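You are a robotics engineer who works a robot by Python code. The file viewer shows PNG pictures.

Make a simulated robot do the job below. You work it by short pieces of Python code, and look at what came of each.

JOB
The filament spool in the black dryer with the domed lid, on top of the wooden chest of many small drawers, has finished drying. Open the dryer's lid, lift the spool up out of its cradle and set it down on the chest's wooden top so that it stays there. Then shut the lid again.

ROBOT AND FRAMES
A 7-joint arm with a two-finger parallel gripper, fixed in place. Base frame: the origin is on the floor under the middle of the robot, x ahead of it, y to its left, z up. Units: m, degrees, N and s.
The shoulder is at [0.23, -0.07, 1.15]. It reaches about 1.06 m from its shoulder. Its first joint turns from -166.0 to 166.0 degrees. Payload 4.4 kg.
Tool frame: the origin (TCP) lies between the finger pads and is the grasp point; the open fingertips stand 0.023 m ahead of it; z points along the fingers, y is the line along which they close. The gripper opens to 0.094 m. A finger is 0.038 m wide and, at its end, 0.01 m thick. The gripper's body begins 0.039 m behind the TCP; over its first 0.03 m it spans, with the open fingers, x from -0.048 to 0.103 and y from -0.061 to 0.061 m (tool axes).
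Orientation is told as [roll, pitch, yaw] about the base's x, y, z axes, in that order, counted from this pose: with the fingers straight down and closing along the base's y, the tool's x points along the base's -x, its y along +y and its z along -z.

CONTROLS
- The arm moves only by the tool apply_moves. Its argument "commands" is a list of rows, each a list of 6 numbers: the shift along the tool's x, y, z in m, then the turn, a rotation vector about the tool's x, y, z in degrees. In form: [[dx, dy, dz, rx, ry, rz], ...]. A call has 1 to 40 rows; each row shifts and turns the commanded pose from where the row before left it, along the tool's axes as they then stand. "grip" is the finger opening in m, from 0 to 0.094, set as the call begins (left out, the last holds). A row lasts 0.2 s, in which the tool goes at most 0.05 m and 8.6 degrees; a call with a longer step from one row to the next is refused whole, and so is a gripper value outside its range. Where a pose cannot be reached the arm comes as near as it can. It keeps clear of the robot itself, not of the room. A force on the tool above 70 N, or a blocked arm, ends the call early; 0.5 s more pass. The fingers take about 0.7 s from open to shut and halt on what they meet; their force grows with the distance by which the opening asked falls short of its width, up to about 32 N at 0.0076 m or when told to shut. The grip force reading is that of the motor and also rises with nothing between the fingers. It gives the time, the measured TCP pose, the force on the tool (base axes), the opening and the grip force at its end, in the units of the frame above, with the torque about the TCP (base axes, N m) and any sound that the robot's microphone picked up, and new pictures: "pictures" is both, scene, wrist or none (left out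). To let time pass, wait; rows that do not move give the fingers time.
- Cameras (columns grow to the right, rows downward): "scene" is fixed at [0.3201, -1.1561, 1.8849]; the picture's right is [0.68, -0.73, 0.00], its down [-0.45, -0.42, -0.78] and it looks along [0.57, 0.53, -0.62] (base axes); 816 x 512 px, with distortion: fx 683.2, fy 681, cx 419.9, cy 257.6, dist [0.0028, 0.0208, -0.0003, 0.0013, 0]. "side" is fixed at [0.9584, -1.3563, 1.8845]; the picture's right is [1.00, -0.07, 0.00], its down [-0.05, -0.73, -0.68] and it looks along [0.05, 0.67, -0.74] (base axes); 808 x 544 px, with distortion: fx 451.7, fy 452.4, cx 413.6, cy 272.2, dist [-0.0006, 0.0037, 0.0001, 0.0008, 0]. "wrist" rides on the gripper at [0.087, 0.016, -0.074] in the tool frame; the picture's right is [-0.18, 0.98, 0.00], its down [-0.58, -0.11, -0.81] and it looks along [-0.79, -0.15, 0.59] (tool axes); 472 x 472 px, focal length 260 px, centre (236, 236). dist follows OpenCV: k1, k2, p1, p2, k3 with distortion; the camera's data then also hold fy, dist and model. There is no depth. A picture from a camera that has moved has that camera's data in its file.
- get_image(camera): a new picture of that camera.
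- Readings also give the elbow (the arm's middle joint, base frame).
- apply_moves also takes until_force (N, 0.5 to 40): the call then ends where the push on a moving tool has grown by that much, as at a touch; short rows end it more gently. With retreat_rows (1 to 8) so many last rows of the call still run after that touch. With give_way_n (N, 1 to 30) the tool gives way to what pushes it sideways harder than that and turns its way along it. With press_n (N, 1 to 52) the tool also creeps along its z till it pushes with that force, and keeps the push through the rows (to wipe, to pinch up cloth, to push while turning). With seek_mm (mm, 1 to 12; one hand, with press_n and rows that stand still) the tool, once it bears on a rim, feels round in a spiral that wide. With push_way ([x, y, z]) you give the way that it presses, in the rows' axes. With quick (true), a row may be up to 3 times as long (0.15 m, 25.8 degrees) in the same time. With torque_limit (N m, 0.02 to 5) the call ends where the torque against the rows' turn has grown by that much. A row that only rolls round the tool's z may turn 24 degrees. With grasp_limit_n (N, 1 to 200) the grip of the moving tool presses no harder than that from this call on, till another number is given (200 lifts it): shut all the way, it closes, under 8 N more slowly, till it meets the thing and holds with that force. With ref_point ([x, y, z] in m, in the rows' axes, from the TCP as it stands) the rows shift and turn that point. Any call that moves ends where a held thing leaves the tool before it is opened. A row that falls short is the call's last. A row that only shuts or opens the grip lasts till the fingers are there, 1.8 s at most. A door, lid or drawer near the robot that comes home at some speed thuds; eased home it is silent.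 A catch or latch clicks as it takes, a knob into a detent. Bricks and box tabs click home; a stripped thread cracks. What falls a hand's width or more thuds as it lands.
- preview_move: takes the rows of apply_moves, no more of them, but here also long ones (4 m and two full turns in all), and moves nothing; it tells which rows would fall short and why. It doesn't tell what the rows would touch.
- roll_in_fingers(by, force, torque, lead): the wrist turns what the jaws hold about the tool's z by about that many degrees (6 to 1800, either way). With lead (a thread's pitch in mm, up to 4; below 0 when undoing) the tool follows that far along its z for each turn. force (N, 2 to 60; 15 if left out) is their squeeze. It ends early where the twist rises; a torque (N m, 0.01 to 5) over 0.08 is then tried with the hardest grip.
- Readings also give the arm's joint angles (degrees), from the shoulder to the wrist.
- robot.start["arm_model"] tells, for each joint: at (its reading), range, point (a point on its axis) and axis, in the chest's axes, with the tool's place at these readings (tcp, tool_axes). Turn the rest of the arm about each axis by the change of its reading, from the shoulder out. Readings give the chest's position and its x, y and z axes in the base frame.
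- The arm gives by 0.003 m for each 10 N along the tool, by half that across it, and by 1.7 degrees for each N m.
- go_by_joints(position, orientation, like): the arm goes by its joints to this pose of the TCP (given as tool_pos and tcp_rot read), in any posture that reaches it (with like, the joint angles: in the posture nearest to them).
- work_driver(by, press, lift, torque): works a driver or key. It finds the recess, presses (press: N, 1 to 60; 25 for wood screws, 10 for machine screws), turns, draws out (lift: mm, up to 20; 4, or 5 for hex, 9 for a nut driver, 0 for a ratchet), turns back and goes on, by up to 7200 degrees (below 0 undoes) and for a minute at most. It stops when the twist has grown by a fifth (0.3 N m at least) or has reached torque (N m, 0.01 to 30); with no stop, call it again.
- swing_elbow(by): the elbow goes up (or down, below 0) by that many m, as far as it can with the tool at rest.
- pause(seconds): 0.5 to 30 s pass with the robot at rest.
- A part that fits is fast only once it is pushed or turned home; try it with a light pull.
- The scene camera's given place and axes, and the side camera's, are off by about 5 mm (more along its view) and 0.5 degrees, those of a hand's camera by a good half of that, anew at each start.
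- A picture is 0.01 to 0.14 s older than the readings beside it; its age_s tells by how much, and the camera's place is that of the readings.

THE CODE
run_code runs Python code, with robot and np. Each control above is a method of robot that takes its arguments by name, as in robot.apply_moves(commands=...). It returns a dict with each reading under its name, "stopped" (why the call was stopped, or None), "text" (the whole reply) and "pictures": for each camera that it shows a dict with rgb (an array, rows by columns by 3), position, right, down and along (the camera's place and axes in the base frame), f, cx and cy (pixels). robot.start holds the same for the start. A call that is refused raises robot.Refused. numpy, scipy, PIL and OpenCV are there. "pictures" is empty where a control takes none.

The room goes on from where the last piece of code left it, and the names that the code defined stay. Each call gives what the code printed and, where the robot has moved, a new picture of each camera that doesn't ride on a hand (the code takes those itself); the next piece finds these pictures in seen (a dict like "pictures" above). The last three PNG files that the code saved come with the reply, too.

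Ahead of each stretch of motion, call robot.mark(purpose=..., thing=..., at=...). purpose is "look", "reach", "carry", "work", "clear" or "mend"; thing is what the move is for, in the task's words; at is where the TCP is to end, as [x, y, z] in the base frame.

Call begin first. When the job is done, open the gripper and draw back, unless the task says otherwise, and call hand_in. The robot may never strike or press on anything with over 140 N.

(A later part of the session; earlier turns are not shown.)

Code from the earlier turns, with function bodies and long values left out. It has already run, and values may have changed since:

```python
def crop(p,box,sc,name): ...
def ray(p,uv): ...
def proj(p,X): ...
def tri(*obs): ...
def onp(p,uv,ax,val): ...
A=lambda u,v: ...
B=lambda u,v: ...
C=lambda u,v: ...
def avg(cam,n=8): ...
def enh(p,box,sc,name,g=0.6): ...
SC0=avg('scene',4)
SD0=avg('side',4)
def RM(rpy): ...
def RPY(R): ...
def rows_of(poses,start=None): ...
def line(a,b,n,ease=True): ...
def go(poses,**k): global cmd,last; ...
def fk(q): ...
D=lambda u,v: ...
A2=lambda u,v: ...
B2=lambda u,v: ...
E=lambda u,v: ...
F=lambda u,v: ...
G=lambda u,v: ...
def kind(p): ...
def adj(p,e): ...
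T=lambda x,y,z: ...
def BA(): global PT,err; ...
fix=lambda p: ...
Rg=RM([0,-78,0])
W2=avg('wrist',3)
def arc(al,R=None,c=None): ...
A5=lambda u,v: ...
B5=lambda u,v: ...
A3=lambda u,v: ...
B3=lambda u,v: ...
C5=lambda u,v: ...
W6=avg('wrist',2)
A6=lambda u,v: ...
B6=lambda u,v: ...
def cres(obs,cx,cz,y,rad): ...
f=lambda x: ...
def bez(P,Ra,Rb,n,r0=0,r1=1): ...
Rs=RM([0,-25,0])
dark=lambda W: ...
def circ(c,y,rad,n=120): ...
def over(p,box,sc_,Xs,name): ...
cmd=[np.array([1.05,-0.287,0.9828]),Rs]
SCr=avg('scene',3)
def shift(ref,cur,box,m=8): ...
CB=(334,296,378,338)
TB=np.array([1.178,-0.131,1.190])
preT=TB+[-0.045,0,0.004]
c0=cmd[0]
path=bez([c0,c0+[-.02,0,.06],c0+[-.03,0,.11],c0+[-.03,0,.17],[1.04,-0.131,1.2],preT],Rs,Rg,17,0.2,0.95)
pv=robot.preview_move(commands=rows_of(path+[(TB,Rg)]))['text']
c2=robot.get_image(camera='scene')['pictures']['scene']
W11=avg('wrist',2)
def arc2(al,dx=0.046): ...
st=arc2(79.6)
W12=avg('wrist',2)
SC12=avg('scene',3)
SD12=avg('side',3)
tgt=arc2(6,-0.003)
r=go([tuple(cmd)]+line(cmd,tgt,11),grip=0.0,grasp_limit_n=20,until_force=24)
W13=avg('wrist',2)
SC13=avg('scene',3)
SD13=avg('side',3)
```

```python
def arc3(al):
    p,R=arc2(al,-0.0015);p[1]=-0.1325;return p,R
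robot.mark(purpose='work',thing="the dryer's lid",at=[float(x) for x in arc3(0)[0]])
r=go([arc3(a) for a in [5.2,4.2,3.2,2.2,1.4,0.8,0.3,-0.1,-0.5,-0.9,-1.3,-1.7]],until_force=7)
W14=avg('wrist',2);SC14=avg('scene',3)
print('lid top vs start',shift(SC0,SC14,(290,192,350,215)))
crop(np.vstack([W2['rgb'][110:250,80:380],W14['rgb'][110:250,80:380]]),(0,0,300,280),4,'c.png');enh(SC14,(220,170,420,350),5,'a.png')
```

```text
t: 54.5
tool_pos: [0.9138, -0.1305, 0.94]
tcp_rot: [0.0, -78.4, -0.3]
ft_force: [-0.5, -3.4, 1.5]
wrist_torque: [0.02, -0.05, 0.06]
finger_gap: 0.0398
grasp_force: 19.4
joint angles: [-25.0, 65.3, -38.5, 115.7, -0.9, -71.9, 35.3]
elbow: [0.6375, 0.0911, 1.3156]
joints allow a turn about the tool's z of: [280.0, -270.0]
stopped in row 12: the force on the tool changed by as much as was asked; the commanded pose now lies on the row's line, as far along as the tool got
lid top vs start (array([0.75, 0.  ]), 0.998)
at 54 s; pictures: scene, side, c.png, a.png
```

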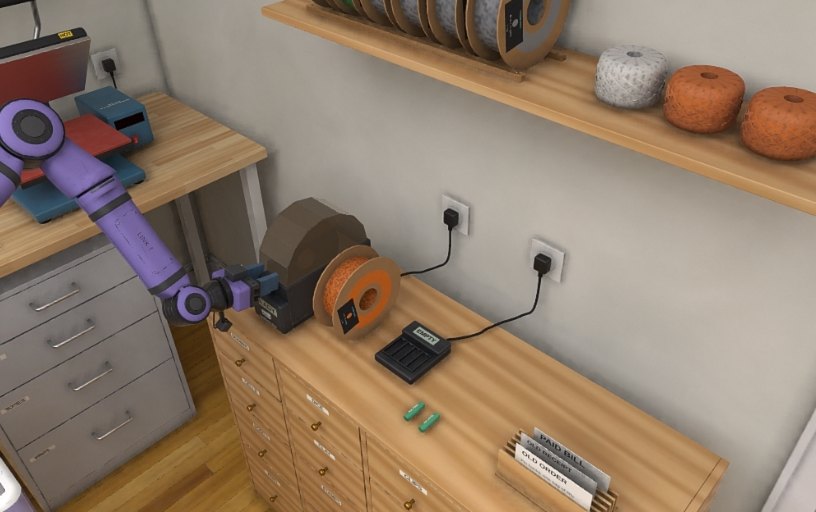

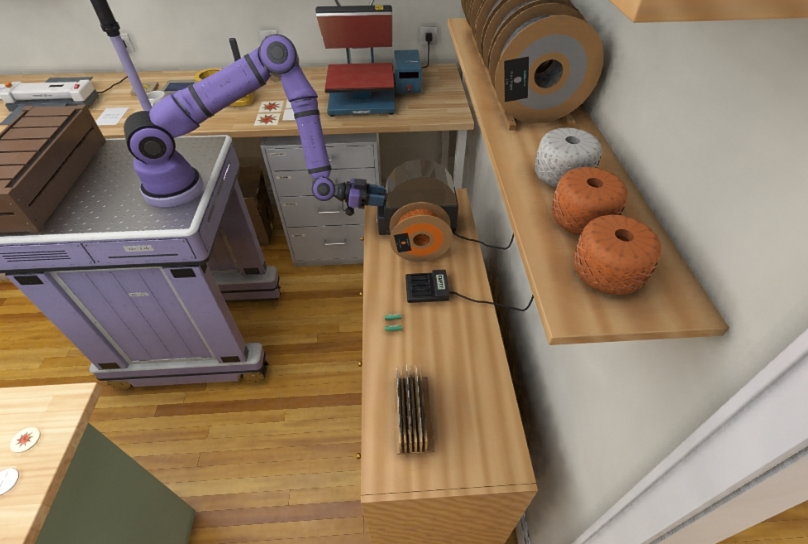

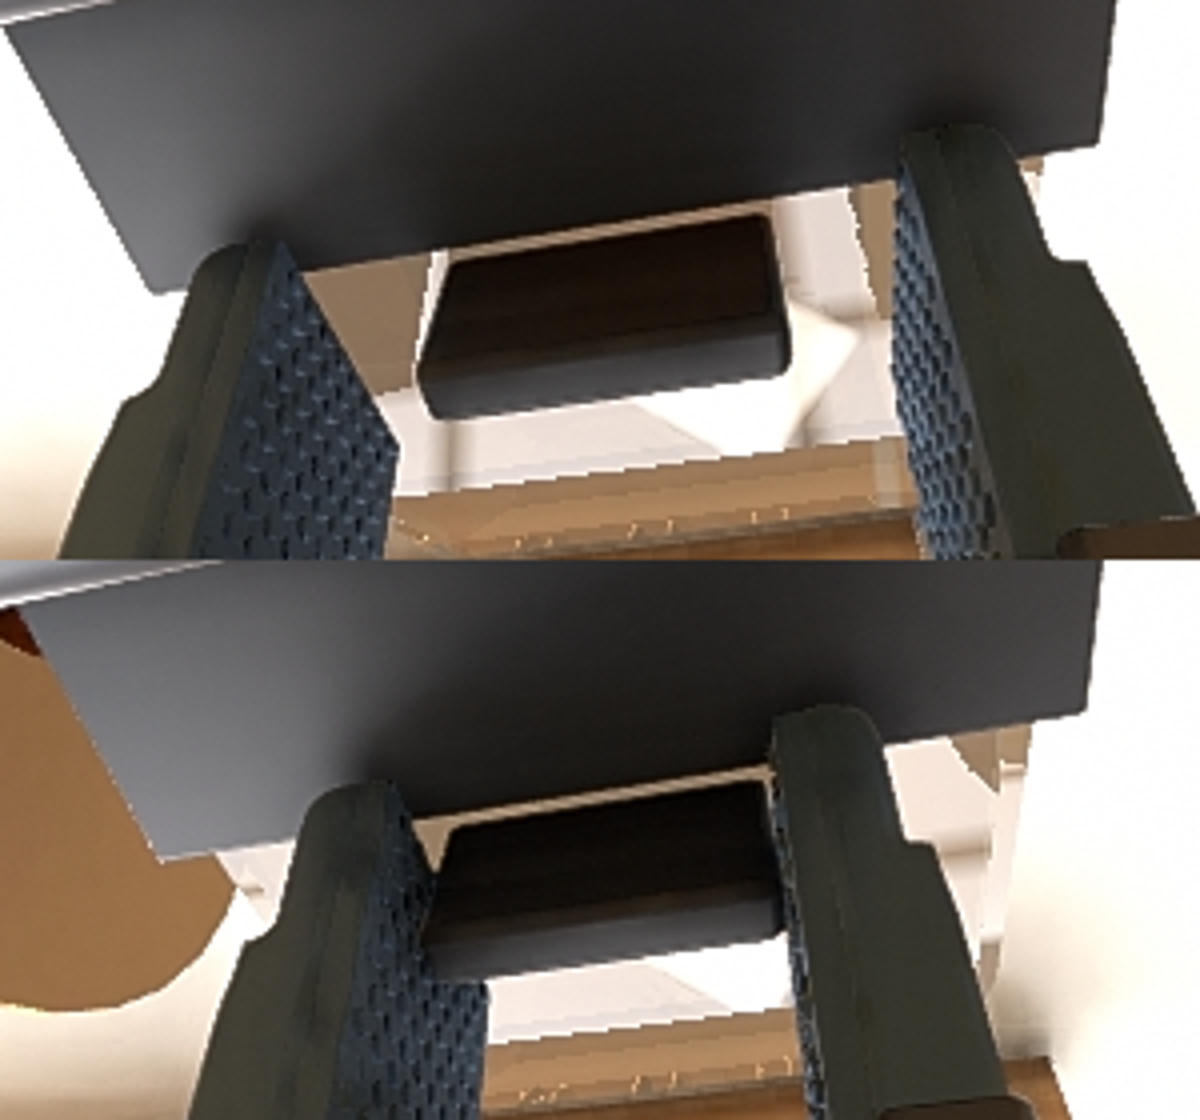

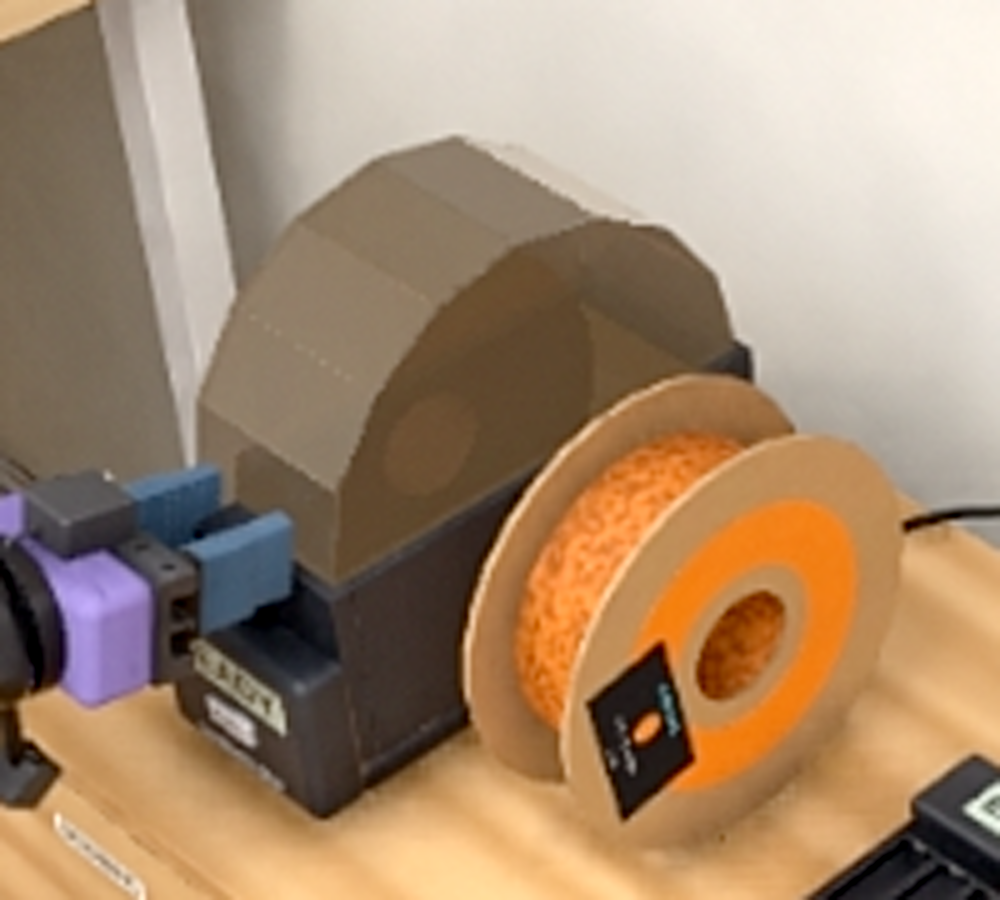

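```python
cmd[1]=Rg;c0=cmd[0].copy();end=np.array([0.78,-0.131,1.03])
robot.mark(purpose='clear',thing="the dryer's lid",at=[float(x) for x in end])
r=go([tuple(cmd)],grip=0.06)
if r['finger_gap']>0.055:
    r=go(bez([c0,c0+[-0.07,0,0.012],end],Rg,Rg,8),grip=0.094)
W15=avg('wrist',1);SC15=avg('scene',3);SD15=avg('side',3)
print('spool',shift(SCr,SC15,CB),'dryer',shift(SC0,SC15,(252,303,290,336)),'tab',shift(SC0,SC15,(255,266,282,290)),'charger',shift(SC0,SC15,(385,340,450,385)),'batteries',shift(SC0,SC15,(400,398,444,435)))
enh({'rgb':np.hstack([SC0['rgb'][185:350,235:415],SC15['rgb'][185:350,235:415]])},(0,0,360,165),4.5,'a.png')
```

```text
t: 55.1
tool_pos: [0.9138, -0.1299, 0.9411]
tcp_rot: [0.1, -78.5, -0.4]
ft_force: [0.0, -0.1, -0.2]
mean force: [-0.31, -0.89, 0.41]
wrist_torque: [0.0, 0.03, 0.05]
finger_gap: 0.06
grasp_force: 0.0
joint angles: [-25.0, 65.3, -38.4, 115.8, -0.9, -71.9, 35.2]
elbow: [0.6364, 0.0895, 1.3134]
joints allow a turn about the tool's z of: [280.0, -270.0]
t: 57.1
tool_pos: [0.7802, -0.1299, 1.0319]
tcp_rot: [-1.1, -78.0, 1.2]
ft_force: [0.1, -0.5, -0.9]
wrist_torque: [0.01, -0.01, 0.04]
finger_gap: 0.0939
grasp_force: 0.1
joint angles: [-30.3, 51.7, -44.5, 139.1, -7.5, -81.8, 33.5]
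elbow: [0.5776, 0.0992, 1.4168]
joints allow a turn about the tool's z of: [290.0, -280.0]
spool (array([0., 0.]), 0.998) dryer (array([ 0.75 , -0.125]), 0.99) tab (array([ 0.625, -0.25 ]), 0.987) charger (array([0., 0.]), 0.999) batteries (array([0., 0.]), 0.999)
at 57 s; pictures: scene, side, a.png
```

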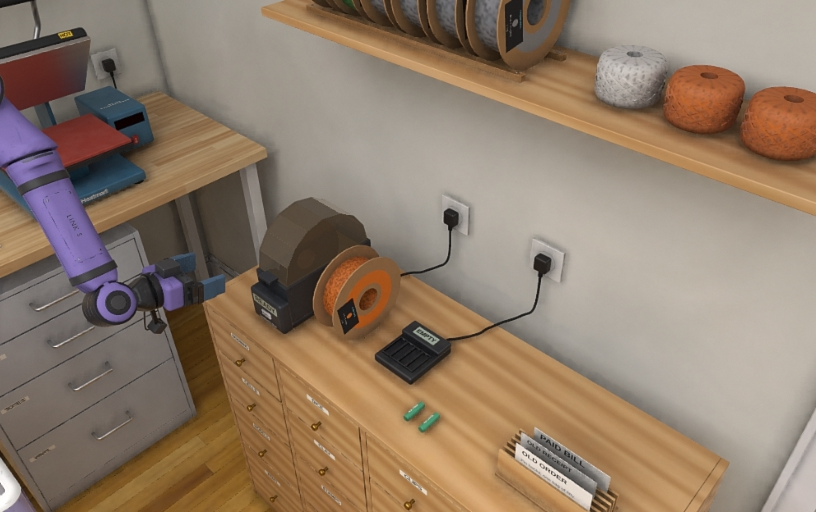

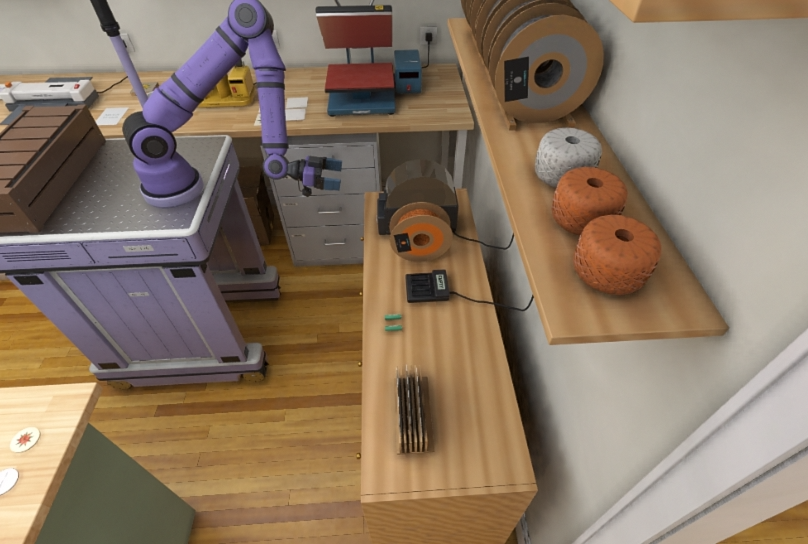

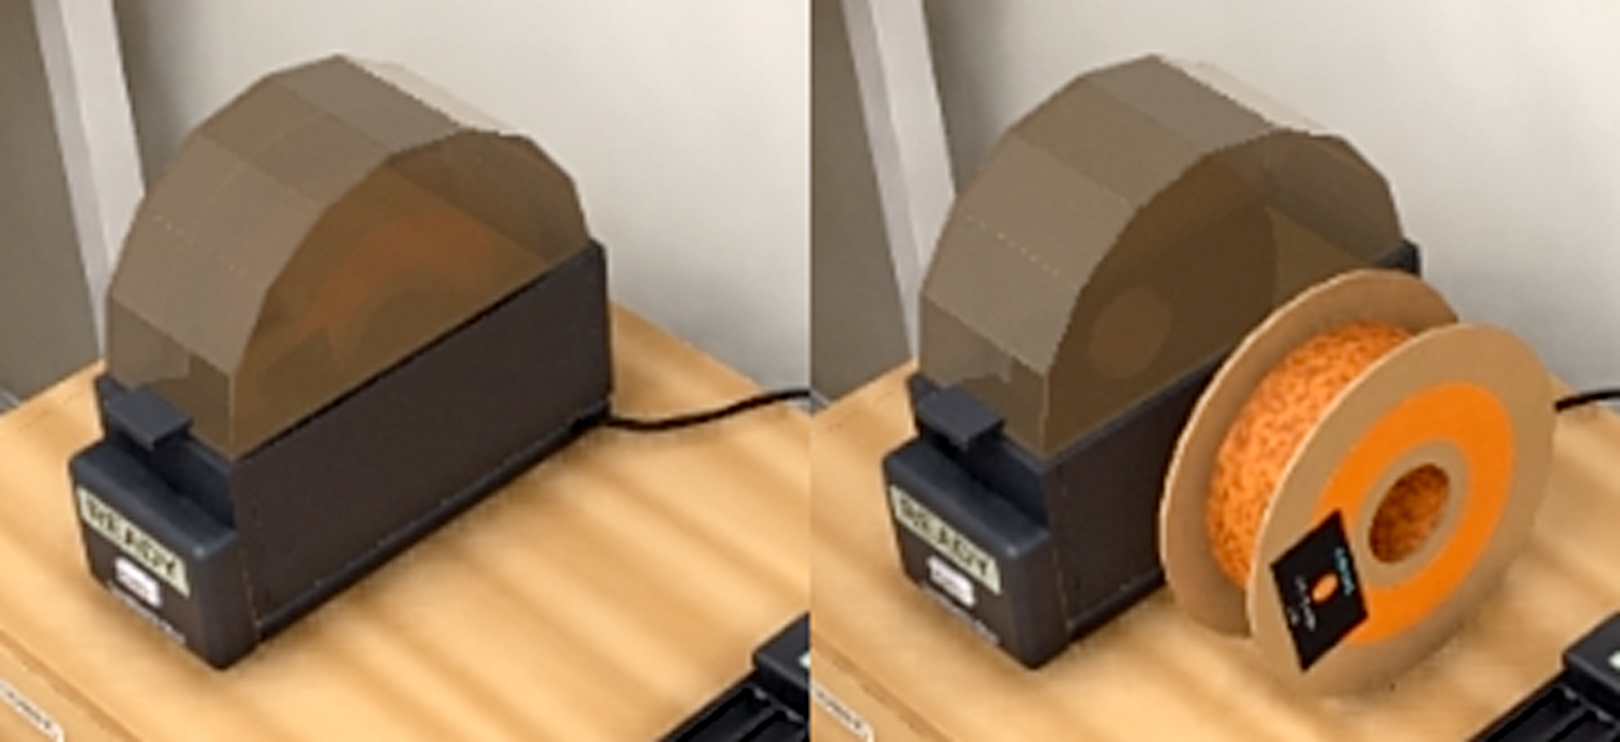

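Request:
hand_in()

```text
Handed in.
```

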